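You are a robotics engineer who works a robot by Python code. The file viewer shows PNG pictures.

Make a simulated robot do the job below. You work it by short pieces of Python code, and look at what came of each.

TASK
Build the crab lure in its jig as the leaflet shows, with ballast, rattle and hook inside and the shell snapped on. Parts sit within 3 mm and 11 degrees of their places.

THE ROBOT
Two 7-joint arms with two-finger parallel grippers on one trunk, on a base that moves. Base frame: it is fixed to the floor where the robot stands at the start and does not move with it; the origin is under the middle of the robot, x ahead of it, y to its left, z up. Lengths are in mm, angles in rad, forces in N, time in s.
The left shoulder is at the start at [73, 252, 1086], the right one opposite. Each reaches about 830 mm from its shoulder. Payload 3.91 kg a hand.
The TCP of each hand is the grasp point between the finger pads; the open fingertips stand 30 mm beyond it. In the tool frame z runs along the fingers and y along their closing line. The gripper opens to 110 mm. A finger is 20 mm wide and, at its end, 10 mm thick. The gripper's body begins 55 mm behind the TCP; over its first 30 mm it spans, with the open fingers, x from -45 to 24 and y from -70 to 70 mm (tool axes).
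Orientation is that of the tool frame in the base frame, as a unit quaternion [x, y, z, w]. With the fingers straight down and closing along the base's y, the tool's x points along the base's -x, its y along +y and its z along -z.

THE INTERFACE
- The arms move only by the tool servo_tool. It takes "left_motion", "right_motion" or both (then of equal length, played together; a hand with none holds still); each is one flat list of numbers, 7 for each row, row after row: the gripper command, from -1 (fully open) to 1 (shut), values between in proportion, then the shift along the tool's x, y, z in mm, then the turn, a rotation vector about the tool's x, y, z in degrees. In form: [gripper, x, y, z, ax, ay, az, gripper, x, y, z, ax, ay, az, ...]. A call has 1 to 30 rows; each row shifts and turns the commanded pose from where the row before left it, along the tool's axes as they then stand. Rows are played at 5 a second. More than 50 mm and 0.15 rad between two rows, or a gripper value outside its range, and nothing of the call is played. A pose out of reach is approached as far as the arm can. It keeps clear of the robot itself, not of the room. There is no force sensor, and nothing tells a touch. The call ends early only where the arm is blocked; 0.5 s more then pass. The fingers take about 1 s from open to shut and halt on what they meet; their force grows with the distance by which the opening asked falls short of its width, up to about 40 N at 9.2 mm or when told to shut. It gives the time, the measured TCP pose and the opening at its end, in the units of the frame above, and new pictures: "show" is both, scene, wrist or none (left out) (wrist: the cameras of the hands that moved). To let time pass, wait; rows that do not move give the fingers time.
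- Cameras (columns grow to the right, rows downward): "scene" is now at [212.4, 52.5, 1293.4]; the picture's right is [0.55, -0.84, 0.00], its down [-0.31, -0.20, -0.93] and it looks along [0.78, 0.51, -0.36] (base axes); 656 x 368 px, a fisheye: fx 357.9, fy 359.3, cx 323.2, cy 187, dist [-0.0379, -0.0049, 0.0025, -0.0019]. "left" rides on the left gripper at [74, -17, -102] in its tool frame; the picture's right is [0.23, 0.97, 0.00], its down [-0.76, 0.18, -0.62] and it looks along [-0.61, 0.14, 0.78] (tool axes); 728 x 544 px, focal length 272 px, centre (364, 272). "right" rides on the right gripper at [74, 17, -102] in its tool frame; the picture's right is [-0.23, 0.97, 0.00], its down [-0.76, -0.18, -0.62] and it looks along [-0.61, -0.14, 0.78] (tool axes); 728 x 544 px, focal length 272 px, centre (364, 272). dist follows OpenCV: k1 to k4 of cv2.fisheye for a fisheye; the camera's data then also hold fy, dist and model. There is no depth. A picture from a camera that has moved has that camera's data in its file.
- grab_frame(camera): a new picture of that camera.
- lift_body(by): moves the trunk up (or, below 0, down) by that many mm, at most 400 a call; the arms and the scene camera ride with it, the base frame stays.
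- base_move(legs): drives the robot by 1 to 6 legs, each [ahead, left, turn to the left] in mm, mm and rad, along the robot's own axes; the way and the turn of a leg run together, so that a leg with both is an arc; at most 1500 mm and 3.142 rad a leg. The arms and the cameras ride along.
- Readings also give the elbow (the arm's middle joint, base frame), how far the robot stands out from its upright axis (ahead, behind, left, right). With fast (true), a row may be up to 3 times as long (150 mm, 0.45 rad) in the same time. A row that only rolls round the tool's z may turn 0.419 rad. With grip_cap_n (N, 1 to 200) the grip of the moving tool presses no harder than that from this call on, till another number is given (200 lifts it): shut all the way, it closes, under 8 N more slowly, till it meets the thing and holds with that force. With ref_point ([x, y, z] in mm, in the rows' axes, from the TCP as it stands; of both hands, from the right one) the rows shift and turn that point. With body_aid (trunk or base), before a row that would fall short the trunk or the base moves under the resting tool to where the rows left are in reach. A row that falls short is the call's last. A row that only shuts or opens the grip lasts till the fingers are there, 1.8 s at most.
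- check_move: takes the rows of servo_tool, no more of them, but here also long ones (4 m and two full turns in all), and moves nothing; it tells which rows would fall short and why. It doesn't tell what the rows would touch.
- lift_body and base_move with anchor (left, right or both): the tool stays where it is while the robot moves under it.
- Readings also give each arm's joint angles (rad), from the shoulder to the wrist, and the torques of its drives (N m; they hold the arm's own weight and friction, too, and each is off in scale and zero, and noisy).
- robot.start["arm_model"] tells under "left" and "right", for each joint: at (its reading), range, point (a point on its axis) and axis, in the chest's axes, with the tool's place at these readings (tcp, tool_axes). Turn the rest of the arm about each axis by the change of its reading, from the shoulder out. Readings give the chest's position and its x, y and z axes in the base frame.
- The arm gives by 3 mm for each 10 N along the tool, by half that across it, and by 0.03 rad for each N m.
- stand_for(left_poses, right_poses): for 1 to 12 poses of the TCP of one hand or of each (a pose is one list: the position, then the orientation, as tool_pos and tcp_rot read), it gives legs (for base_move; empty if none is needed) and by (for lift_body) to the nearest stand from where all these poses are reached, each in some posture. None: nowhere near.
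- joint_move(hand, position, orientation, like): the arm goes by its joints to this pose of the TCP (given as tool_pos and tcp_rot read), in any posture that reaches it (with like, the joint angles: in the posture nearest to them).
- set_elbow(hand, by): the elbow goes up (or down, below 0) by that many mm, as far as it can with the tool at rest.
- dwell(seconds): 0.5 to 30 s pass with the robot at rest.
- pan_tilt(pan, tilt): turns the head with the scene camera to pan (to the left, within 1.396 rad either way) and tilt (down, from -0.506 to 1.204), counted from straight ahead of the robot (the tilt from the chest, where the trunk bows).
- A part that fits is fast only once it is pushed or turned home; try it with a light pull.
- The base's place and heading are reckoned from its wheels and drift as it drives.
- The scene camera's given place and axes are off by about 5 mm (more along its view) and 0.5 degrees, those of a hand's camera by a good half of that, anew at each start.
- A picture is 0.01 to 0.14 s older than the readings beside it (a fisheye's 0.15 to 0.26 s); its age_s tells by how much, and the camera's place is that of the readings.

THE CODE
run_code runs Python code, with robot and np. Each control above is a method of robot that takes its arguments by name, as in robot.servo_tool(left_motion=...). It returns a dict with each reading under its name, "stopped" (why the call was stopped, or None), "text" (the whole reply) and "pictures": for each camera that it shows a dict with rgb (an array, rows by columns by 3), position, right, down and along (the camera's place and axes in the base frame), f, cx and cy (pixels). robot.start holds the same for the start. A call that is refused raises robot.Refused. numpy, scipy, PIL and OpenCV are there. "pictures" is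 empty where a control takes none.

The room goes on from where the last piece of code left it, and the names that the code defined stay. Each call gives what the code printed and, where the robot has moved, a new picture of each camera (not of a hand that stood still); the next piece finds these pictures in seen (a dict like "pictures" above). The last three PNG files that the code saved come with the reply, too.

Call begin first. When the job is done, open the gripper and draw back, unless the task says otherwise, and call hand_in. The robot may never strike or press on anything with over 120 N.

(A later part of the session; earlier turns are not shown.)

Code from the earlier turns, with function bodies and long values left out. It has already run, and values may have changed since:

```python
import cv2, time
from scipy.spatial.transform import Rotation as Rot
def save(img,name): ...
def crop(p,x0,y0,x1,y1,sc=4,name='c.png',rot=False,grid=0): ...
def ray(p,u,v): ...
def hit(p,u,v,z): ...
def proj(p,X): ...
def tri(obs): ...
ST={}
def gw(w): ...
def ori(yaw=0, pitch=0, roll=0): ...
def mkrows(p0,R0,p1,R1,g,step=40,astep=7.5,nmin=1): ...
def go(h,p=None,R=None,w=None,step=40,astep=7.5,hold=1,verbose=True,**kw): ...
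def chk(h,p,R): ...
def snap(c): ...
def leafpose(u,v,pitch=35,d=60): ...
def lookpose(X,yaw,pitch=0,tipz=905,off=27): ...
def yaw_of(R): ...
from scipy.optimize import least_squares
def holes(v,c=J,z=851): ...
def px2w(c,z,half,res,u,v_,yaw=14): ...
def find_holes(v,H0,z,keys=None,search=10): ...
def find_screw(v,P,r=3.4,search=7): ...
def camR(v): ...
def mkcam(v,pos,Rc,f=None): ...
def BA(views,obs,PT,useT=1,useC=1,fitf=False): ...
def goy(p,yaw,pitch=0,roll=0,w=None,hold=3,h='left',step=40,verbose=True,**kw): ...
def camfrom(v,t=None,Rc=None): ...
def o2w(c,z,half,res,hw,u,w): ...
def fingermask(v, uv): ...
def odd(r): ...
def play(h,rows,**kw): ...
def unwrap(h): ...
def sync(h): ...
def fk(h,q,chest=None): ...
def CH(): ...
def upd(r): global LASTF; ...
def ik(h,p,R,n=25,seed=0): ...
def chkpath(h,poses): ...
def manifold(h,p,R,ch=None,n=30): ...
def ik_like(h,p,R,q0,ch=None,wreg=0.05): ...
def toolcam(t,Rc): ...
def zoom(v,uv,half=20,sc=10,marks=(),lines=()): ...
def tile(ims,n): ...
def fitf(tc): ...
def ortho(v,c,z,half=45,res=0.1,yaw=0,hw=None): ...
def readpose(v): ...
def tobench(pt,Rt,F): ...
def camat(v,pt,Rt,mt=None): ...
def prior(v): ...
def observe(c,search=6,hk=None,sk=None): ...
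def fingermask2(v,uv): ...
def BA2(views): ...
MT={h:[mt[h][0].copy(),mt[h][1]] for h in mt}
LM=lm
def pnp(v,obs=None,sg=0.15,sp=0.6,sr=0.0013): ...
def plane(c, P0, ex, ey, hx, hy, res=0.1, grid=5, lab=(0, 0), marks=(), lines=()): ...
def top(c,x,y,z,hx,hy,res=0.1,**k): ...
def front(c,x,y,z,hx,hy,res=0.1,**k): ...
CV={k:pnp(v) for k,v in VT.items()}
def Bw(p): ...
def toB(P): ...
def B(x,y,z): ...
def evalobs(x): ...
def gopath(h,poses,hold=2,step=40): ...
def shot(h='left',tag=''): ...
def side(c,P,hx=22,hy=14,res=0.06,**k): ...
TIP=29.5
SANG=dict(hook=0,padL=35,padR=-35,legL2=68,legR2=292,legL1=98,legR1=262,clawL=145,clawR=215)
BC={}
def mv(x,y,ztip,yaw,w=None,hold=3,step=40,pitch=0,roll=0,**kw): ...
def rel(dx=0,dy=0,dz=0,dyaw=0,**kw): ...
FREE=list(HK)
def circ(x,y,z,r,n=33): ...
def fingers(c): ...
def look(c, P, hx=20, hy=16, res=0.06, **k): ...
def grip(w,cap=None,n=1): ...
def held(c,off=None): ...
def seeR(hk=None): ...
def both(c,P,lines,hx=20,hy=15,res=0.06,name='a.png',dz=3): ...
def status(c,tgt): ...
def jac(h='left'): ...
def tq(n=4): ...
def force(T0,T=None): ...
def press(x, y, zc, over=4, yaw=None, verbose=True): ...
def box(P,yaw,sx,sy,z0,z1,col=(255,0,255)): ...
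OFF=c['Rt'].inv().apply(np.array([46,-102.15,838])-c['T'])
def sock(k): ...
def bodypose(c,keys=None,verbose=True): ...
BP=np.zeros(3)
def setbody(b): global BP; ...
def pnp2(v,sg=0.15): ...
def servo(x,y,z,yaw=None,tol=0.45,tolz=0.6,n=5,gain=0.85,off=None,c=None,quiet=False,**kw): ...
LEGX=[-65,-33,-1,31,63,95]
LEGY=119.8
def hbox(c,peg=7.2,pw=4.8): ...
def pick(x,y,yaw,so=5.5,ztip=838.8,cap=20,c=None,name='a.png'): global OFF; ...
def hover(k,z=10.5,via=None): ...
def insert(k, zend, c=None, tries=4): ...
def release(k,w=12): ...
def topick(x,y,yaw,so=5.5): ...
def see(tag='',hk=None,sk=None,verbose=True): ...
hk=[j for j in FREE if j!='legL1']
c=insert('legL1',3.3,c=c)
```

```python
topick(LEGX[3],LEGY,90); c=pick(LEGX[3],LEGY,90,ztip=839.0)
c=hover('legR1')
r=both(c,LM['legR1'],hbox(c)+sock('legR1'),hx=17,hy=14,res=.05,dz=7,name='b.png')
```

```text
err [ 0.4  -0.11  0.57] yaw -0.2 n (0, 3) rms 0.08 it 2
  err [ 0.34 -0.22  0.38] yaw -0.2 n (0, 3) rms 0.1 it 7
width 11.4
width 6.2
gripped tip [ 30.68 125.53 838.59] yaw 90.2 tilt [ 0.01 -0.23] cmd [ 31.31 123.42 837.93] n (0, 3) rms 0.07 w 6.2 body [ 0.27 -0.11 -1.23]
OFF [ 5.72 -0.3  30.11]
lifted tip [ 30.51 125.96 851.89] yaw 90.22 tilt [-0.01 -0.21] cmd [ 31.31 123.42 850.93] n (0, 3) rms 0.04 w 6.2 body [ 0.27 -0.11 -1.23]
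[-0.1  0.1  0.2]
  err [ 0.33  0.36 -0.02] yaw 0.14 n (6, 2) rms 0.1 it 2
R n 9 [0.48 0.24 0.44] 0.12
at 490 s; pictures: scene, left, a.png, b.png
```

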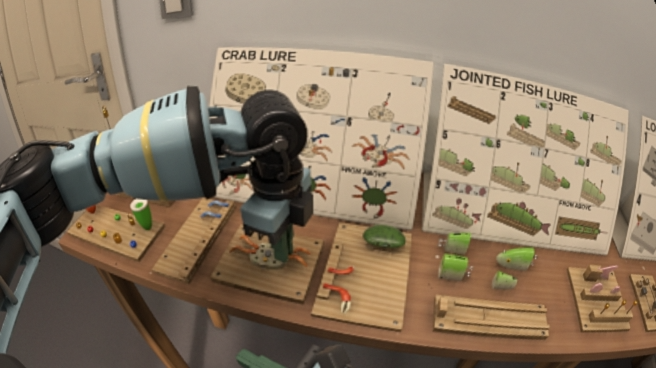

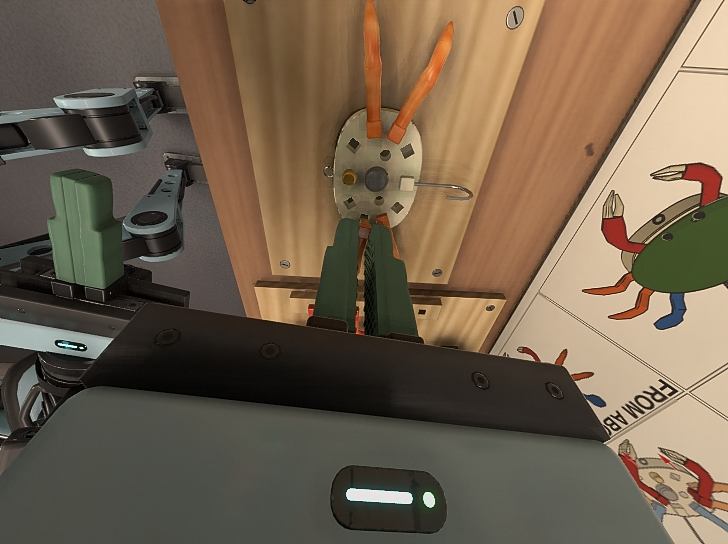

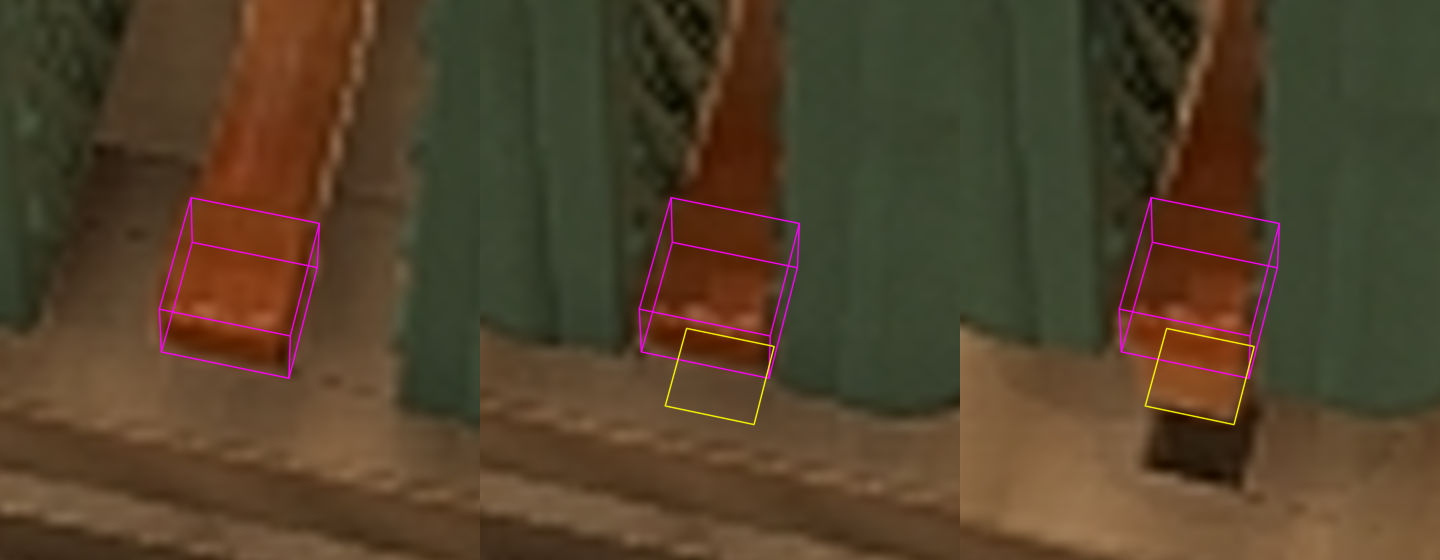

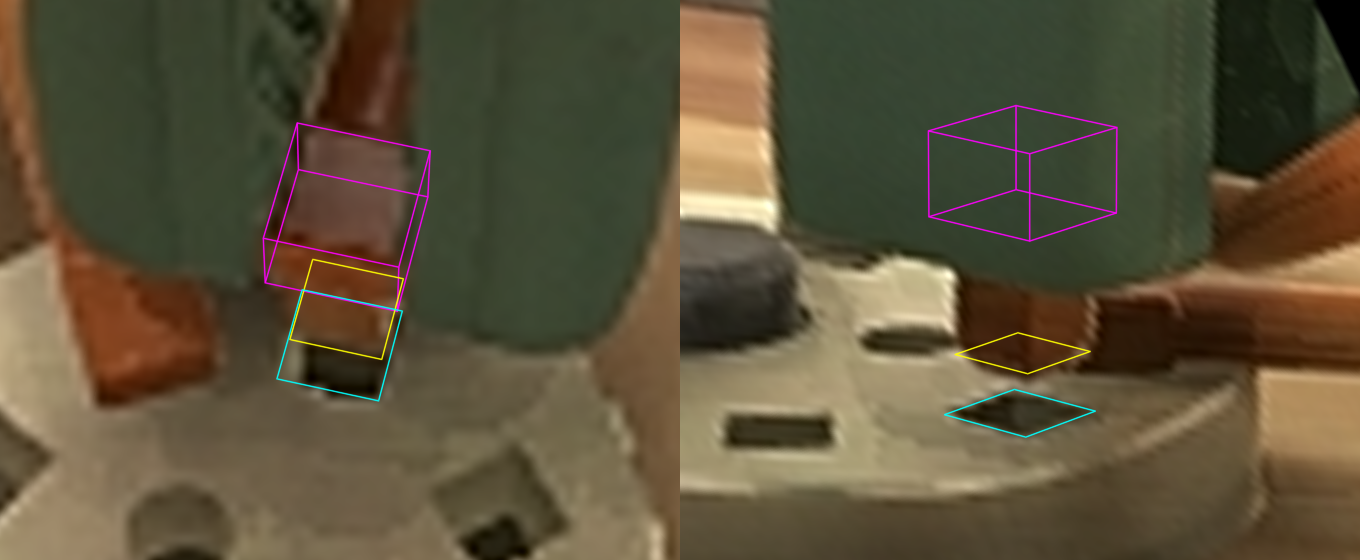

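```python
c=insert('legR1',3.4,c=c)
save(release('legR1',10.5),'c.png')
# leaflet plane from matched features of calibrated views
sift=cv2.SIFT_create(4000)
def feats(c):
    g=cv2.cvtColor(cv2.resize(c['rgb'],None,fx=2,fy=2,interpolation=cv2.INTER_CUBIC),cv2.COLOR_RGB2GRAY); k,d=sift.detectAndCompute(g,None); return np.array([p.pt for p in k])/2-.25,d
names=['rprof1','r-10,-150,925,20,62','r-30,-90,925,50,62','r-20,-20,950,45,35','lprof1','lprof2','r-70,-20,915,30,70']
Fs={n:feats(CV[n]) for n in names}; X=[]
for a,b in [('lprof1','lprof2'),('rprof1','r-20,-20,950,45,35'),('lprof2','r-20,-20,950,45,35'),('lprof1','rprof1'),('lprof2','r-10,-150,925,20,62')]:
    m=cv2.BFMatcher().knnMatch(Fs[a][1],Fs[b][1],k=2)
    for m1,m2 in m:
        if m1.distance<0.75*m2.distance:
            P,e=tri([(CV[a],*Fs[a][0][m1.queryIdx]),(CV[b],*Fs[b][0][m1.trainIdx])])
            if np.abs(e).max()<0.8 and 115<P[0]<300 and 835<P[2]<1100 and abs(P[1])<200 and (a,b)!=('lprof1','lprof2'): X.append(P)
X=np.array(X); print(len(X))
s=least_squares(lambda p:X[:,0]-(p[0]+p[1]*(X[:,2]-838)+p[2]*X[:,1]),[125,.55,0],loss='cauchy'); print(s.x,np.median(np.abs(s.fun))); LEAF=s.x
tc=toolcam(*MT['left'])
for uv in [(147,303),(565,366),(80,382),(610,437)]:
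    d=ray(tc,*uv); print(uv,(tc['position']+d*(24-tc['position'][0])/d[0]).round(1),(tc['position']+d*(-55-tc['position'][2])/d[2]).round(1))
```

```text
err [ 0.32  0.36 -0.3 ] yaw 0.06 n (6, 2) rms 0.15 it 1
try 0 rel [0.17 0.   4.46] lag -0.34 F [0.1 0.  0.1]
   rel [ 0.23 -0.08  3.66] lag -0.08 F [0.1 0.1 0.6]
width 10.2
released tip [ -6.11 -28.42 879.69] yaw 260.68 tilt [0.08 0.03] cmd [ -5.04 -29.94 879.68] n (6, 3) rms 0.1 w 10.2 body [-0.18  0.08  1.77]
198
[132.45838962   0.57563702  -0.00120197] 0.5661724340004781
(147, 303) [ 24.  -54.5 -57.1] [ 21.4 -56.3 -55. ]
(565, 366) [ 24.   54.4 -56.9] [ 21.7  57.4 -55. ]
(80, 382) [ 24.  -54.2 -76.1] [-22.3 -86.2 -55. ]
(610, 437) [ 24.   54.2 -75.2] [-19.  110.8 -55. ]
at 498 s; pictures: scene, left, c.png
```

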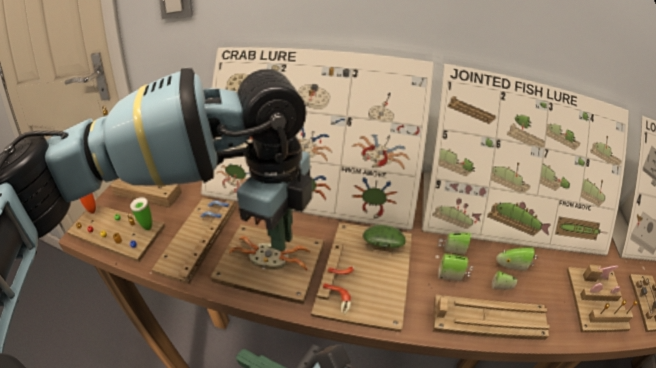

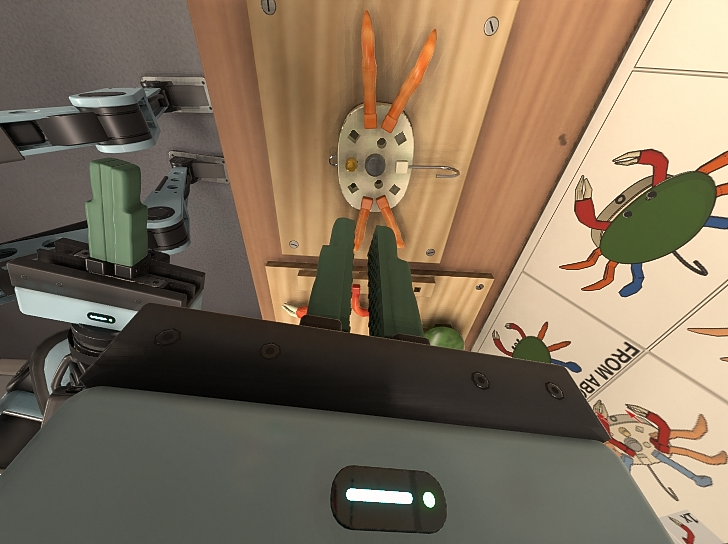

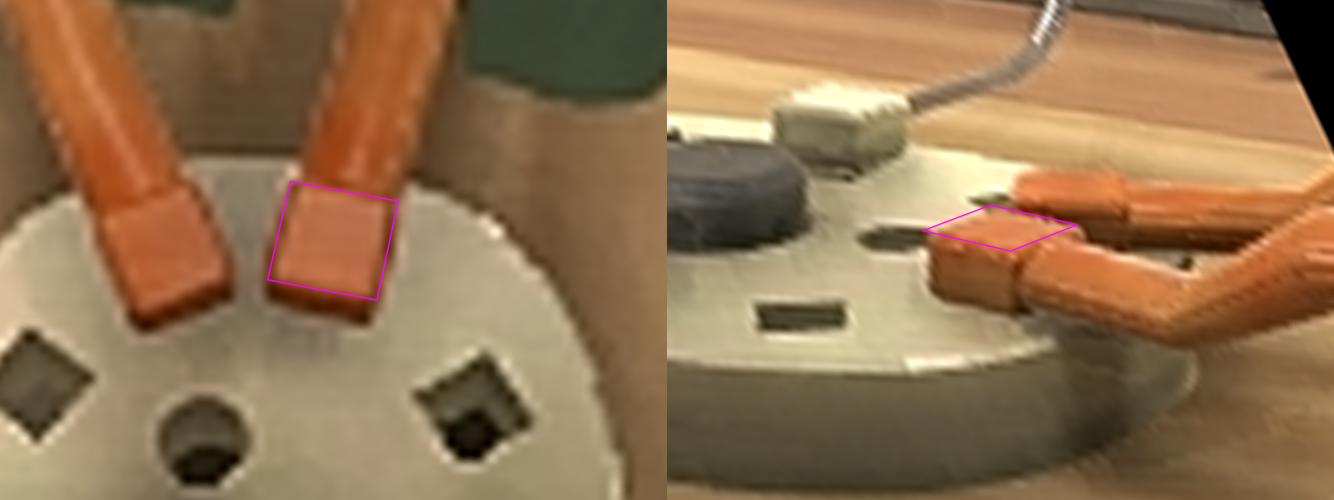

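```python
topick(LEGX[4],LEGY,90); c=pick(LEGX[4],LEGY,90,ztip=839.0)
c=hover('padL')
r=both(c,LM['padL'],hbox(c)+sock('padL'),hx=17,hy=14,res=.05,dz=7,name='b.png')
```

```text
err [ 0.38 -0.45 -0.12] yaw -0.13 n (0, 3) rms 0.06 it 2
  err [-0.29 -0.1   0.26] yaw -0.13 n (0, 3) rms 0.06 it 4
width 11.2
width 6.2
gripped tip [ 63.08 125.47 838.84] yaw 90.13 tilt [-0.02 -0.08] cmd [ 63.2  122.57 840.08] n (0, 3) rms 0.05 w 6.2 body [-0.18  0.08  1.77]
OFF [ 5.67  0.1  30.35]
lifted tip [ 62.64 125.13 852.47] yaw 90.15 tilt [-0.05 -0.09] cmd [ 63.2  122.57 853.08] n (0, 3) rms 0.04 w 6.2 body [-0.18  0.08  1.77]
[-0.1 -0.1  0.6]
  err [-0.55  0.16  0.67] yaw -0.39 n (5, 3) rms 0.09 it 2
R n 9 [0.42 0.21 0.48] 0.12
at 521 s; pictures: scene, left, a.png, b.png
```

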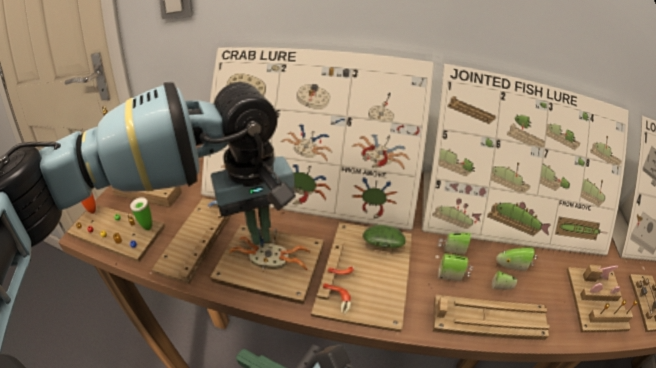

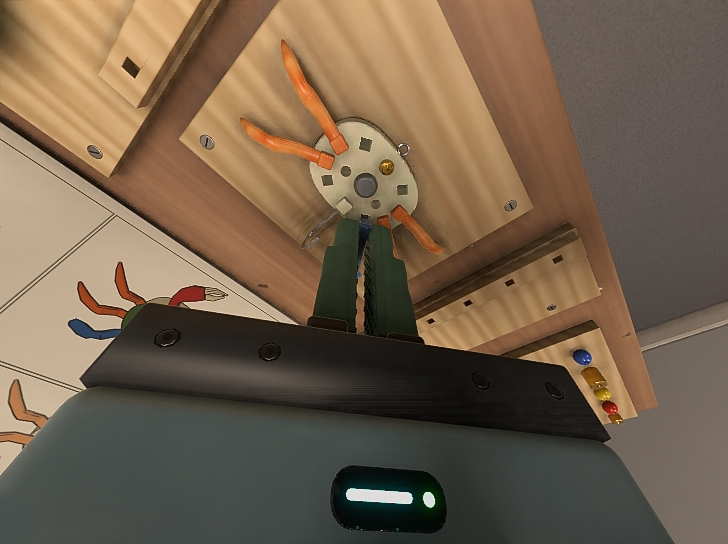

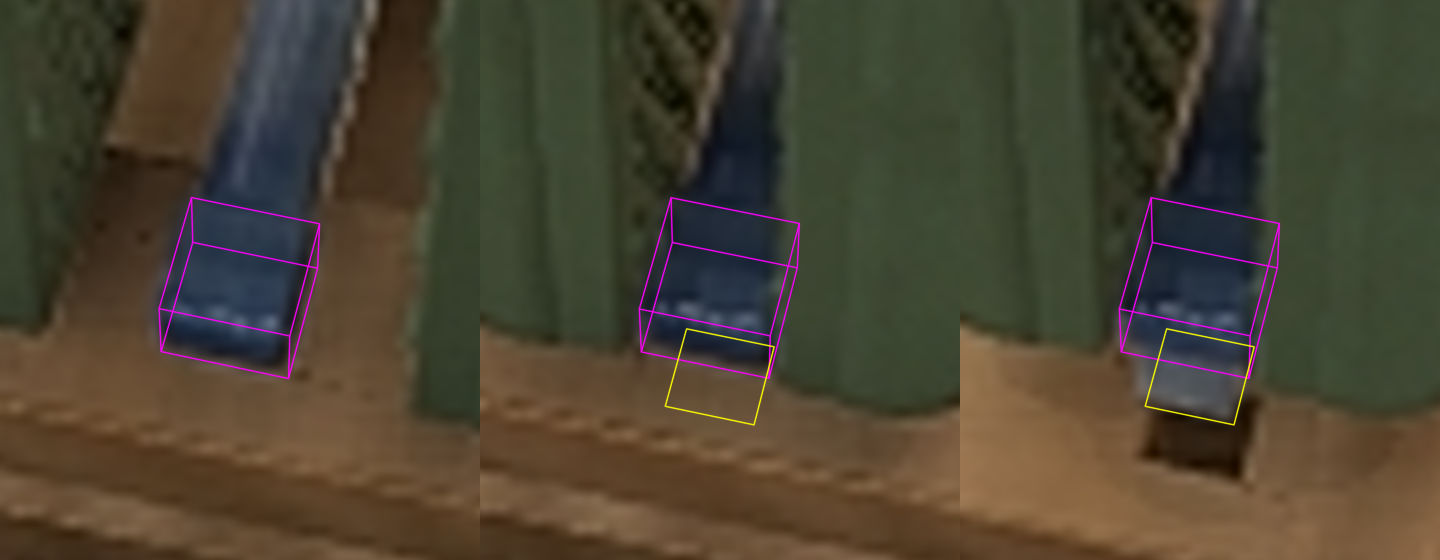

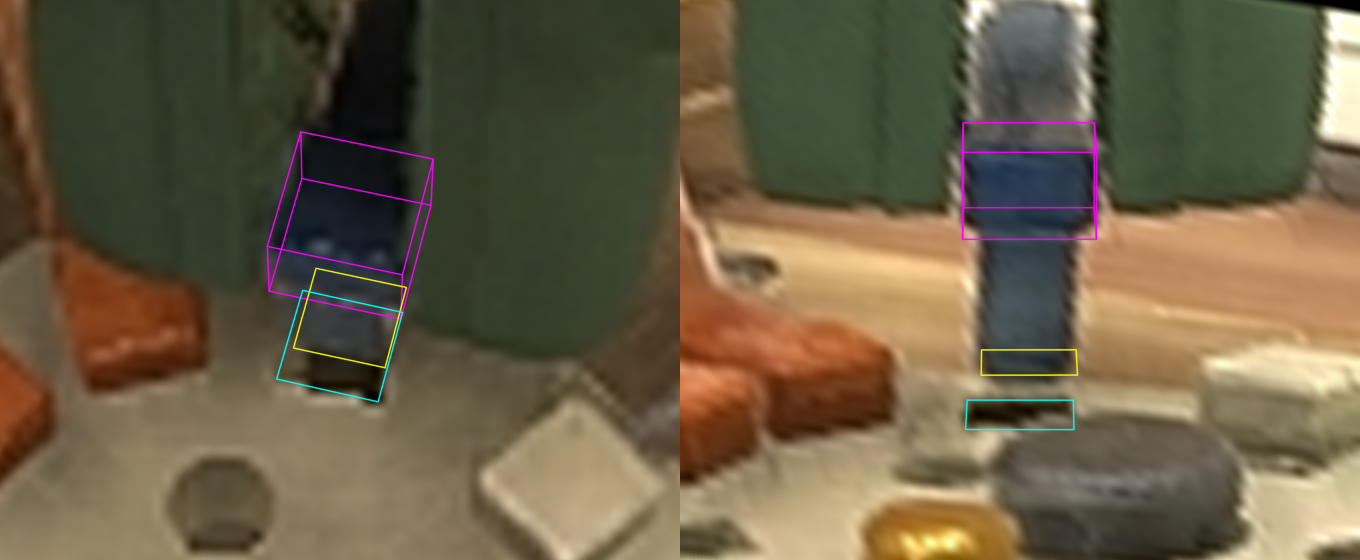

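```python
c=insert('padL',3.3,c=c)
save(release('padL',10.5),'c.png')
topick(LEGX[5],LEGY,90); c=pick(LEGX[5],LEGY,90,ztip=839.0)
c=hover('padR')
r=both(c,LM['padR'],hbox(c)+sock('padR'),hx=17,hy=14,res=.05,dz=7,name='b.png')
```

```text
err [0.39 0.26 1.27] yaw -0.51 n (5, 3) rms 0.09 it 8
try 0 rel [ 0.22 -0.3   5.93] lag 1.12 F [ 0.2 -0.2 -0.1]
   rel [-0.1   0.15  3.25] lag 1.07 F [0.  0.3 0.2]
width 12.5
released tip [ 17.7   17.88 880.37] yaw 37.17 tilt [0.11 0.16] cmd [ 17.21  16.58 880.37] n (5, 3) rms 0.1 w 10.3 body [0.05 0.22 2.08]
  err [-0.58 -0.36  0.53] yaw -0.14 n (0, 3) rms 0.02 it 2
  err [ 0.52 -0.09 -0.31] yaw -0.14 n (0, 3) rms 0.05 it 2
width 10.7
width 6.2
gripped tip [ 94.49 125.39 839.33] yaw 90.15 tilt [-0.2 -0.3] cmd [ 95.24 123.04 839.36] n (0, 3) rms 0.06 w 6.2 body [0.05 0.22 2.08]
OFF [ 5.58 -0.5  30.85]
lifted tip [ 93.46 126.16 851.71] yaw 90.16 tilt [-0.17 -0.27] cmd [ 95.24 123.04 852.36] n (0, 3) rms 0.07 w 6.2 body [0.05 0.22 2.08]
[-0.1  0.3 -0.1]
  err [ 0.43 -0.53  0.4 ] yaw -0.23 n (4, 4) rms 0.08 it 3
R n 9 [0.31 0.17 0.63] 0.11
at 556 s; pictures: scene, left, c.png, a.png, b.png
```

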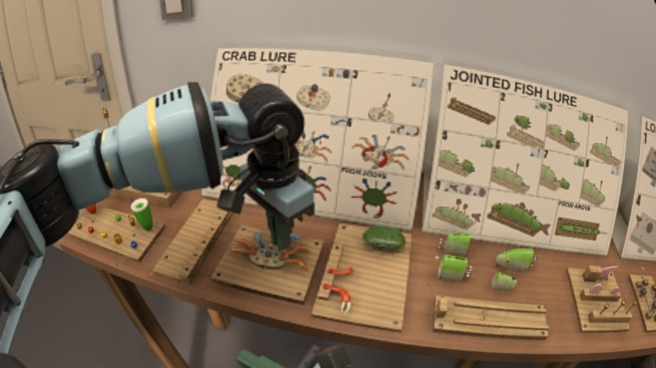

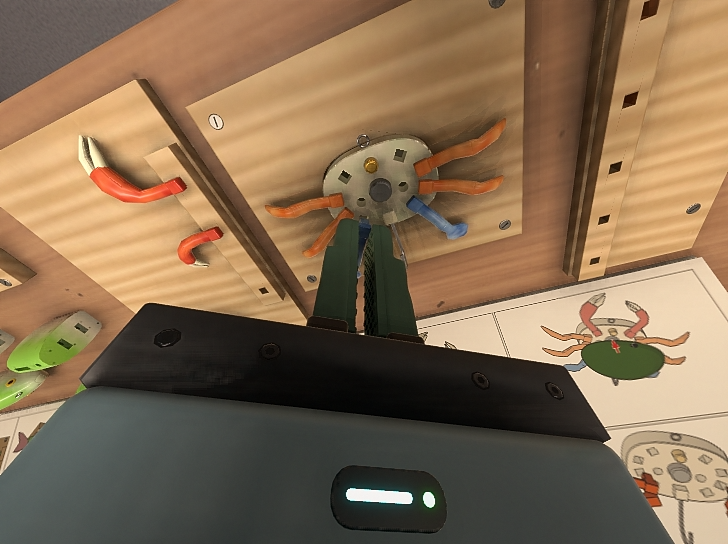

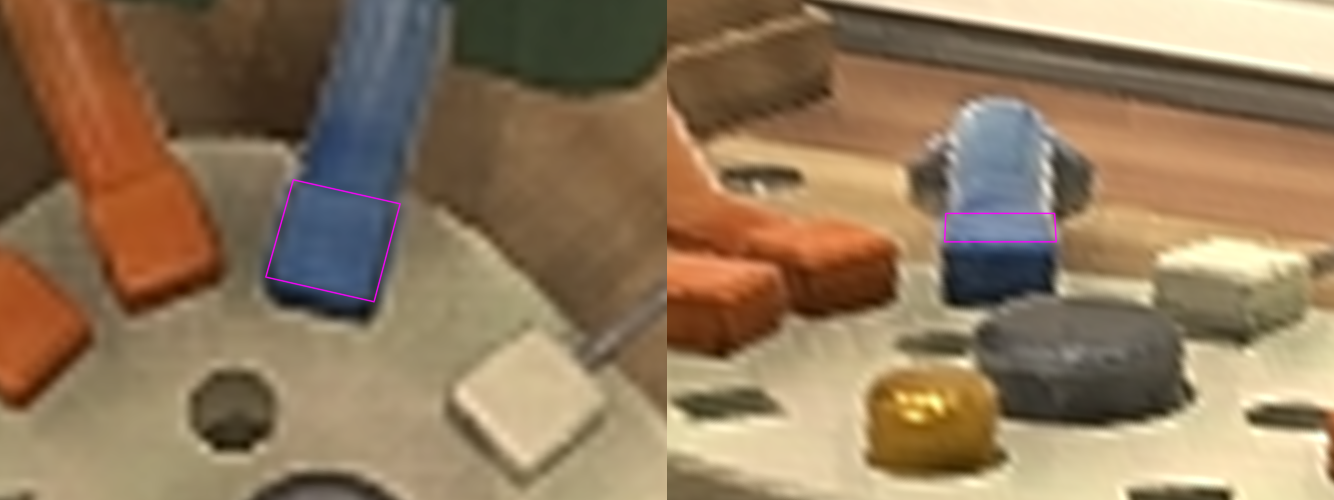

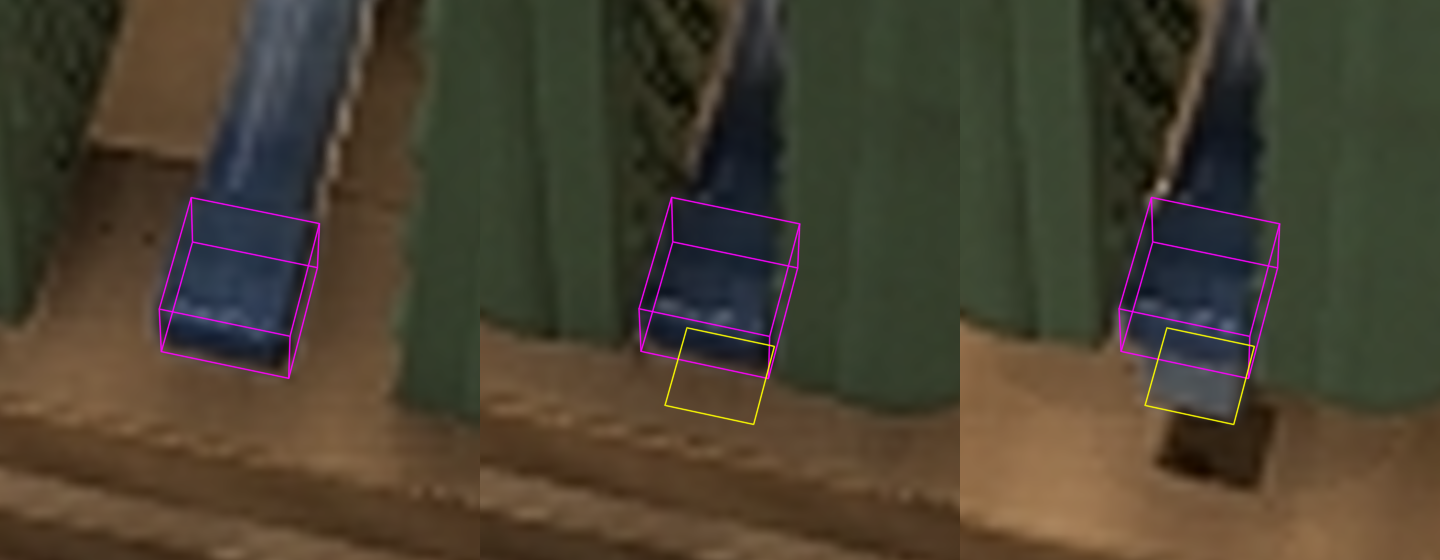

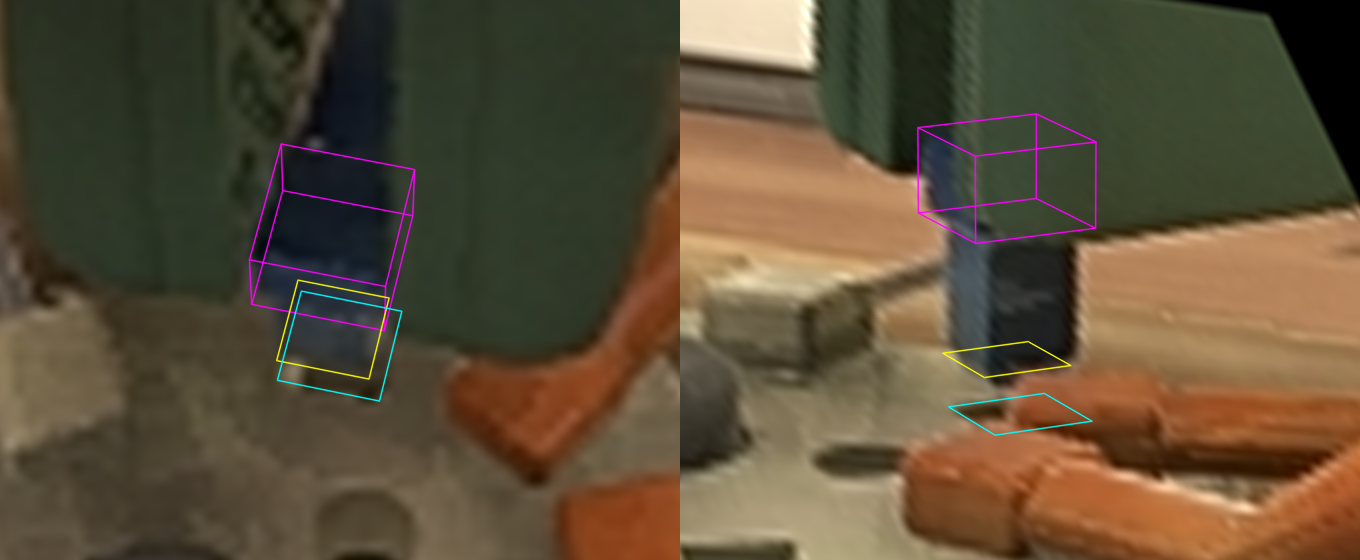

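```python
OFF[0]-=0.35
c=insert('padR',3.0)
save(release('padR',10.5),'c.png')
rel(dz=10,hold=0); mv(0,-70,890,120,hold=0)
topick(-6.2,-102,270,so=4.5); c=servo(-6.2,-106.5,850,270,tol=.8,tolz=1.5,quiet=True)
def fing_top(c,w):
    L=[]
    for s in(-1,1):
        L.append(([c['T']*[1,1,0]+[0,0,841]+c['Rt'].apply(p) for p in [(9.7,s*w/2,0),(-9.7,s*w/2,0),(-9.7,s*(w/2+10),0),(9.7,s*(w/2+10),0),(9.7,s*w/2,0)]],(0,255,0)))
    return L
save(np.hstack([look(c,(-6.2,-106,841),22,22,0.06,lines=box((-6.2,-102,838),270,6.6,6.6,0,4.4)),top(CV['s30,-140,925,11,-15'],-6,-115,841,22,22,0.06,lines=fing_top(c,6.6))]),'a.png')
```

```text
err [ 0.2  -0.42  0.15] yaw -0.18 n (4, 4) rms 0.08 it 4
try 0 rel [0.42 0.05 4.72] lag -0.09 F [-1.   0.1 -0.5]
   rel [ 0.42 -0.    3.86] lag 0.79 F [-0.2 -0.   0.5]
   rel [-0.27 -0.12  2.64] lag 0.42 F [-0.4  0.2  0.9]
width 10.2
released tip [ 19.08 -17.19 880.44] yaw -32.64 tilt [-0.15  0.07] cmd [ 17.86 -19.32 880.53] n (4, 4) rms 0.12 w 10.2 body [ 0.43 -0.31 -0.3 ]
  err [0.15 0.13 0.76] yaw -0.18 n (0, 3) rms 0.18 it 5
at 584 s; pictures: scene, left, c.png, a.png
```

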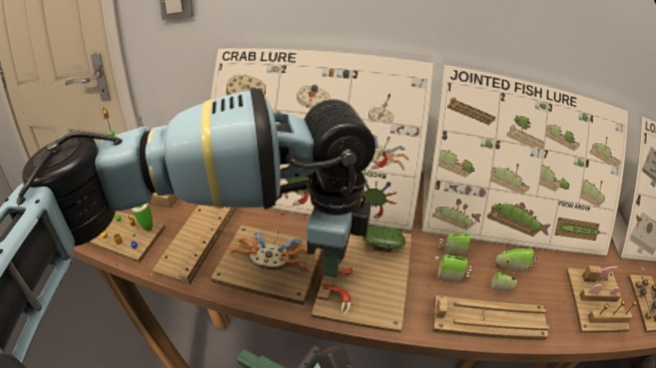

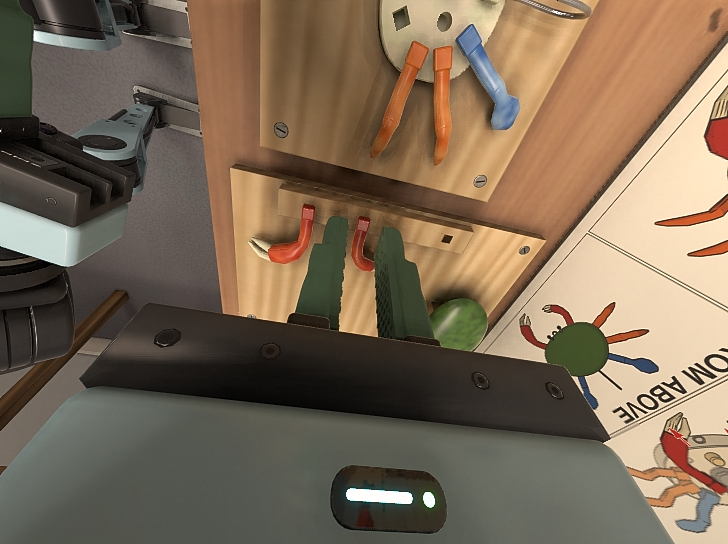

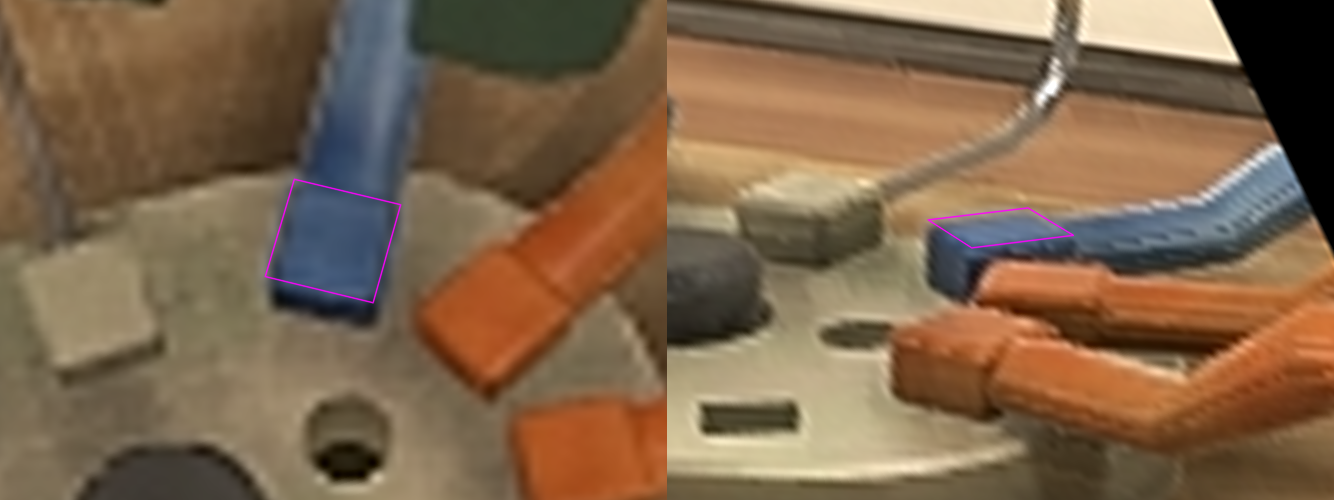

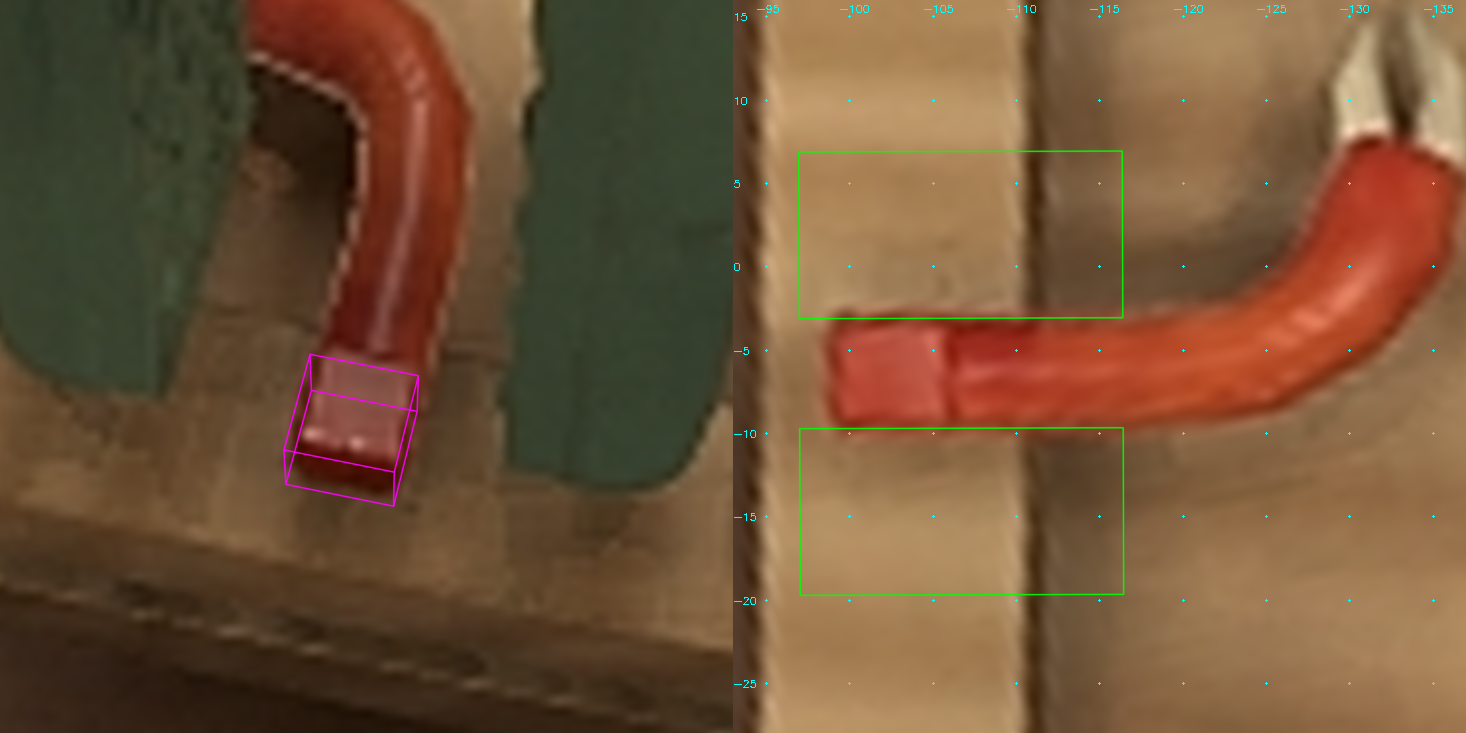

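```python
c=pick(-6.2,-102.2,270,so=5,ztip=839.0,c=c)
c=hover('clawL')
r=both(c,LM['clawL'],hbox(c)+sock('clawL'),hx=17,hy=14,res=.05,dz=7,name='b.png')
```

```text
err [ 0.05 -0.51  0.33] yaw -0.25 n (0, 2) rms 0.01 it 2
  err [-0.15  0.   -0.44] yaw -0.22 n (0, 2) rms 0.02 it 5
width 11.5
width 6.4
gripped tip [  -6.04 -107.72  839.64] yaw 270.19 tilt [0.07 0.05] cmd [  -7.03 -108.04  838.71] n (0, 3) rms 0.19 w 6.4 body [ 0.43 -0.31 -0.3 ]
OFF [ 5.52 -0.14 31.14]
lifted tip [  -6.21 -107.26  852.02] yaw 270.2 tilt [0.1 0.1] cmd [  -7.03 -108.04  851.71] n (0, 3) rms 0.21 w 6.4 body [ 0.43 -0.31 -0.3 ]
[ 0.1  0.3 -0.1]
  err [ 0.67 -0.42 -0.91] yaw -0.41 n (3, 3) rms 0.07 it 2
R n 8 [0.33 0.16 0.61] 0.08
at 602 s; pictures: scene, left, a.png, b.png
```

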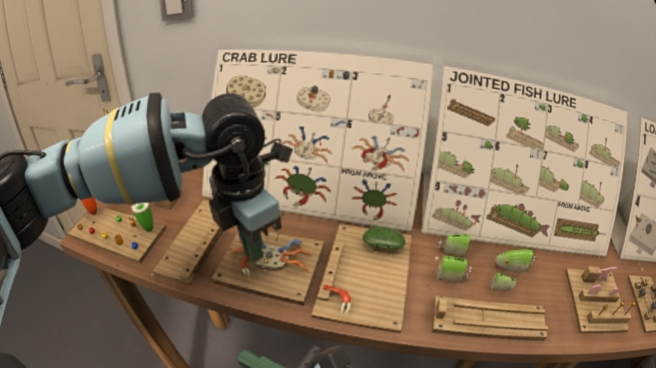

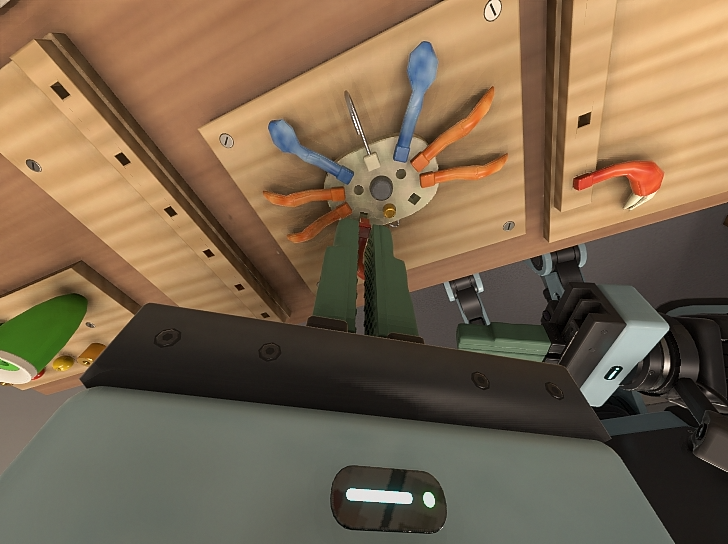

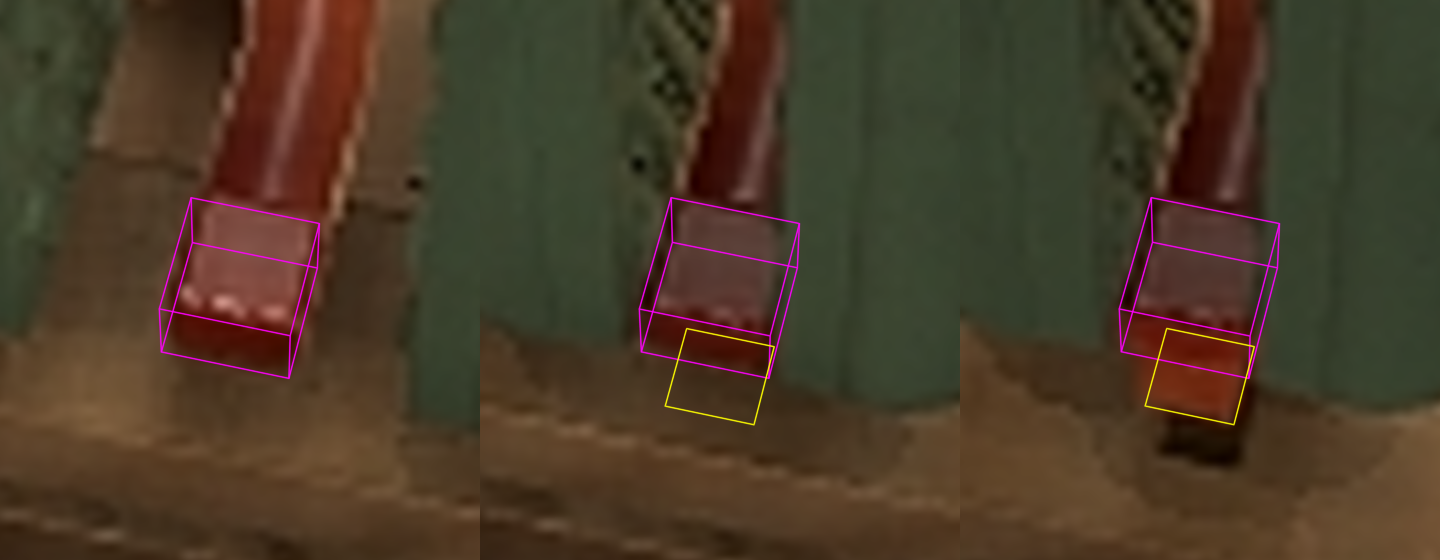

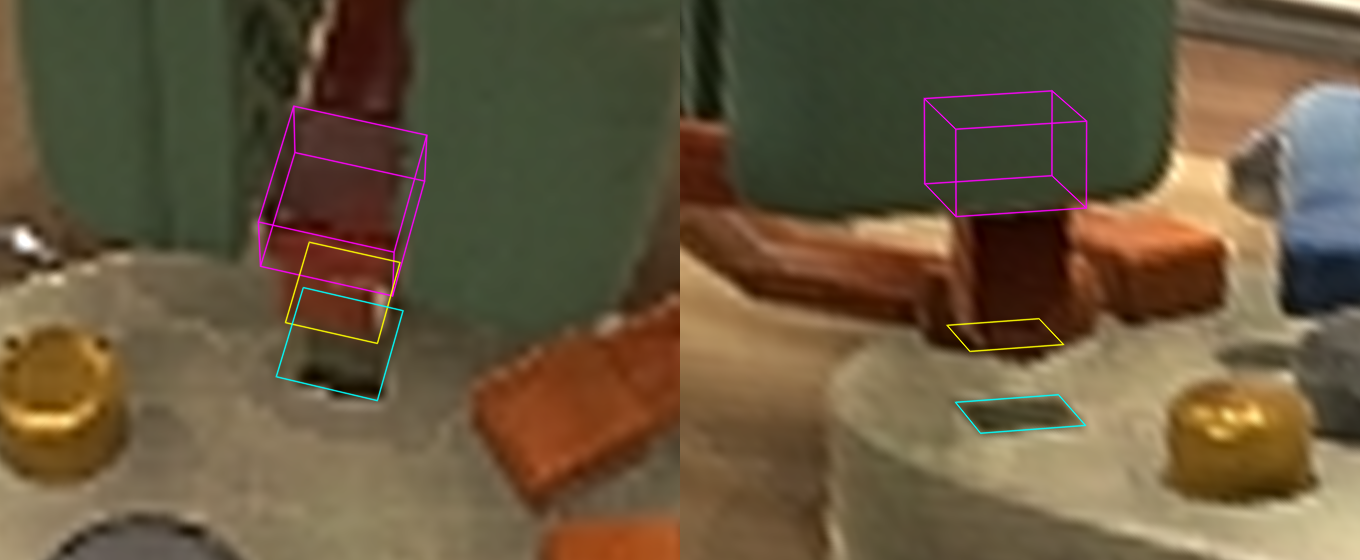

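```python
OFF[0]+=0.35
c=insert('clawL',2.8)
save(release('clawL',10.5),'c.png')
topick(-38,-102.2,270,so=5); c=servo(-38,-107.2,850,270,tol=.8,tolz=1.5,quiet=True)
save(np.hstack([look(c,(-38,-106,841),22,22,0.06,lines=box((-38,-102.2,838),270,6.6,6.6,0,4.4)),top(CV['s30,-140,925,11,-15'],-38,-115,841,22,22,0.06,lines=fing_top(c,6.6))]),'a.png')
```

```text
err [ 0.24 -0.22 -0.22] yaw -0.44 n (3, 3) rms 0.07 it 1
try 0 rel [ 0.23 -0.14  5.76] lag 0.96 F [ 0.  -0.1  0.4]
   rel [ 0.38 -0.38  3.45] lag 1.65 F [-2.   1.9  0.6]
   rel [ 0.17 -0.36  2.01] lag 0.82 F [-0.2  0.2  1.3]
width 10.1
released tip [-16.51  17.07 880.18] yaw 144.98 tilt [ 0.04 -0.34] cmd [-17.22  15.   879.77] n (3, 5) rms 0.34 w 10.1 body [ 0.38 -0.19 -0.33]
  err [-0.2   0.32 -0.37] yaw -0.17 n (0, 2) rms 0.03 it 3
at 620 s; pictures: scene, left, c.png, a.png
```

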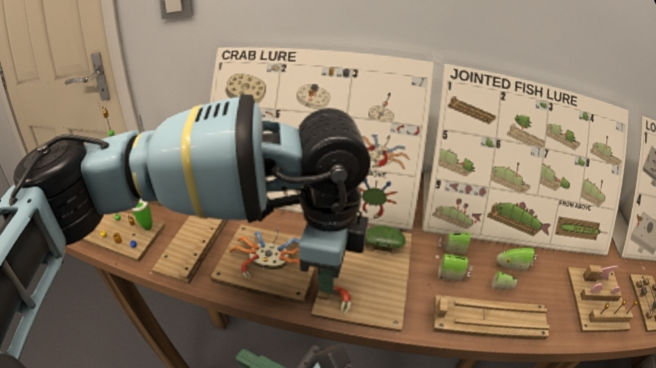

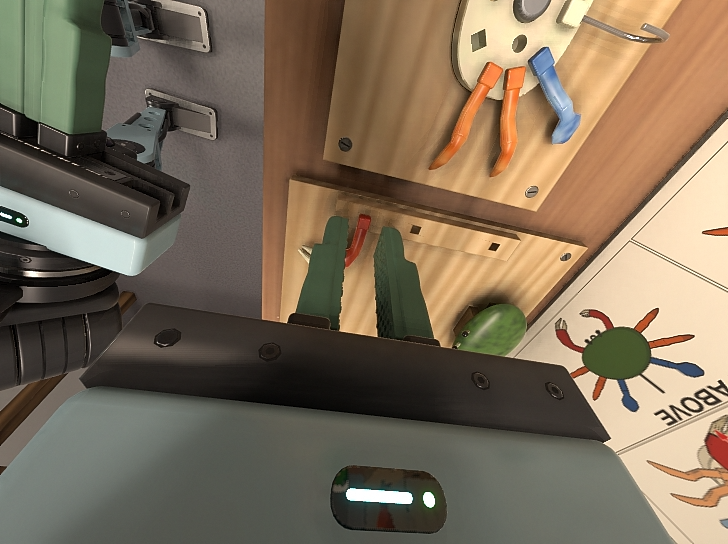

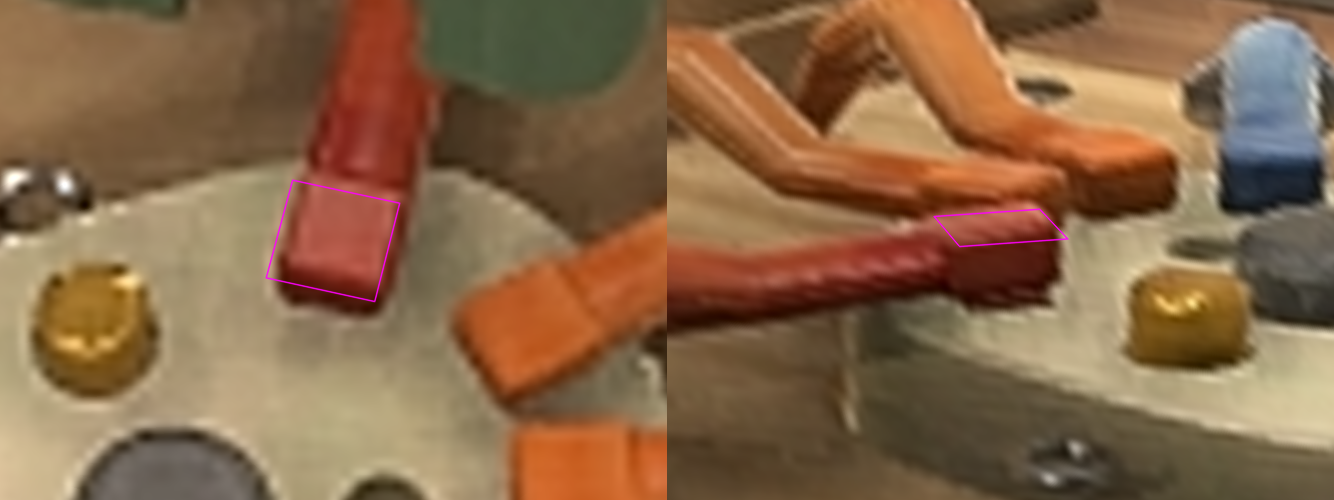

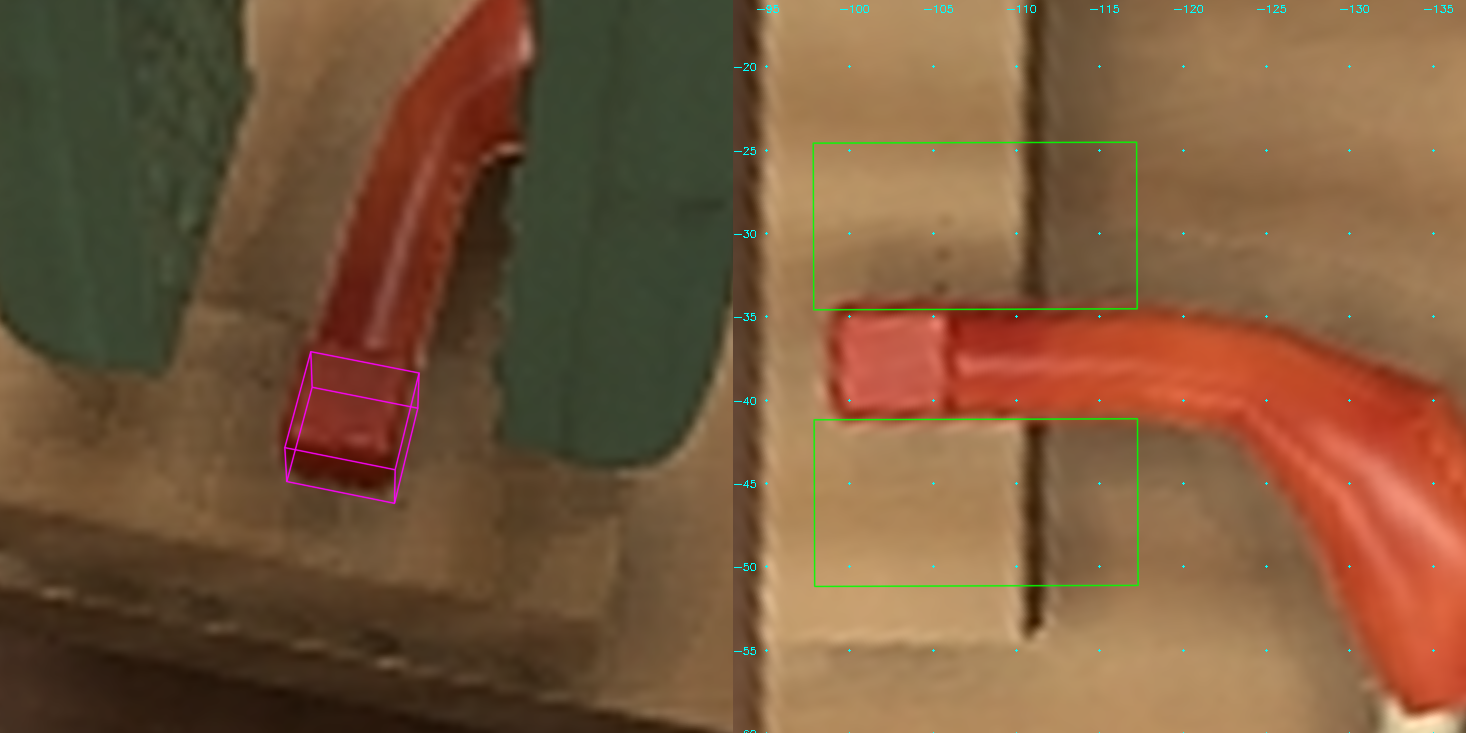

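```python
c=pick(-37.9,-102.2,270,so=5.5,ztip=838.8,cap=28,c=c)
c=hover('clawR')
r=both(c,LM['clawR'],hbox(c)+sock('clawR'),hx=17,hy=14,res=.05,dz=7,name='b.png')
```

```text
err [ 0.56 -0.47  0.39] yaw 0.02 n (0, 3) rms 0.23 it 3
  err [ 0.49 -0.05 -0.15] yaw -0.14 n (0, 2) rms 0.01 it 2
width 10.9
width 6.0
gripped tip [ -38.02 -107.7   838.67] yaw 270.14 tilt [0.16 0.16] cmd [ -38.18 -109.73  839.25] n (0, 2) rms 0.01 w 6.0 body [ 0.38 -0.19 -0.33]
OFF [ 5.5   0.14 30.18]
lifted tip [ -38.17 -108.12  852.04] yaw 270.12 tilt [0.1  0.08] cmd [ -38.18 -109.73  852.25] n (0, 2) rms 0.01 w 6.0 body [ 0.38 -0.19 -0.33]
[-0.1 -0.3 -0.2]
  err [-0.32 -0.61 -0.93] yaw -0.32 n (0, 3) rms 0.07 it 1
R n 9 [0.43 0.21 0.49] 0.12
at 634 s; pictures: scene, left, a.png, b.png
```

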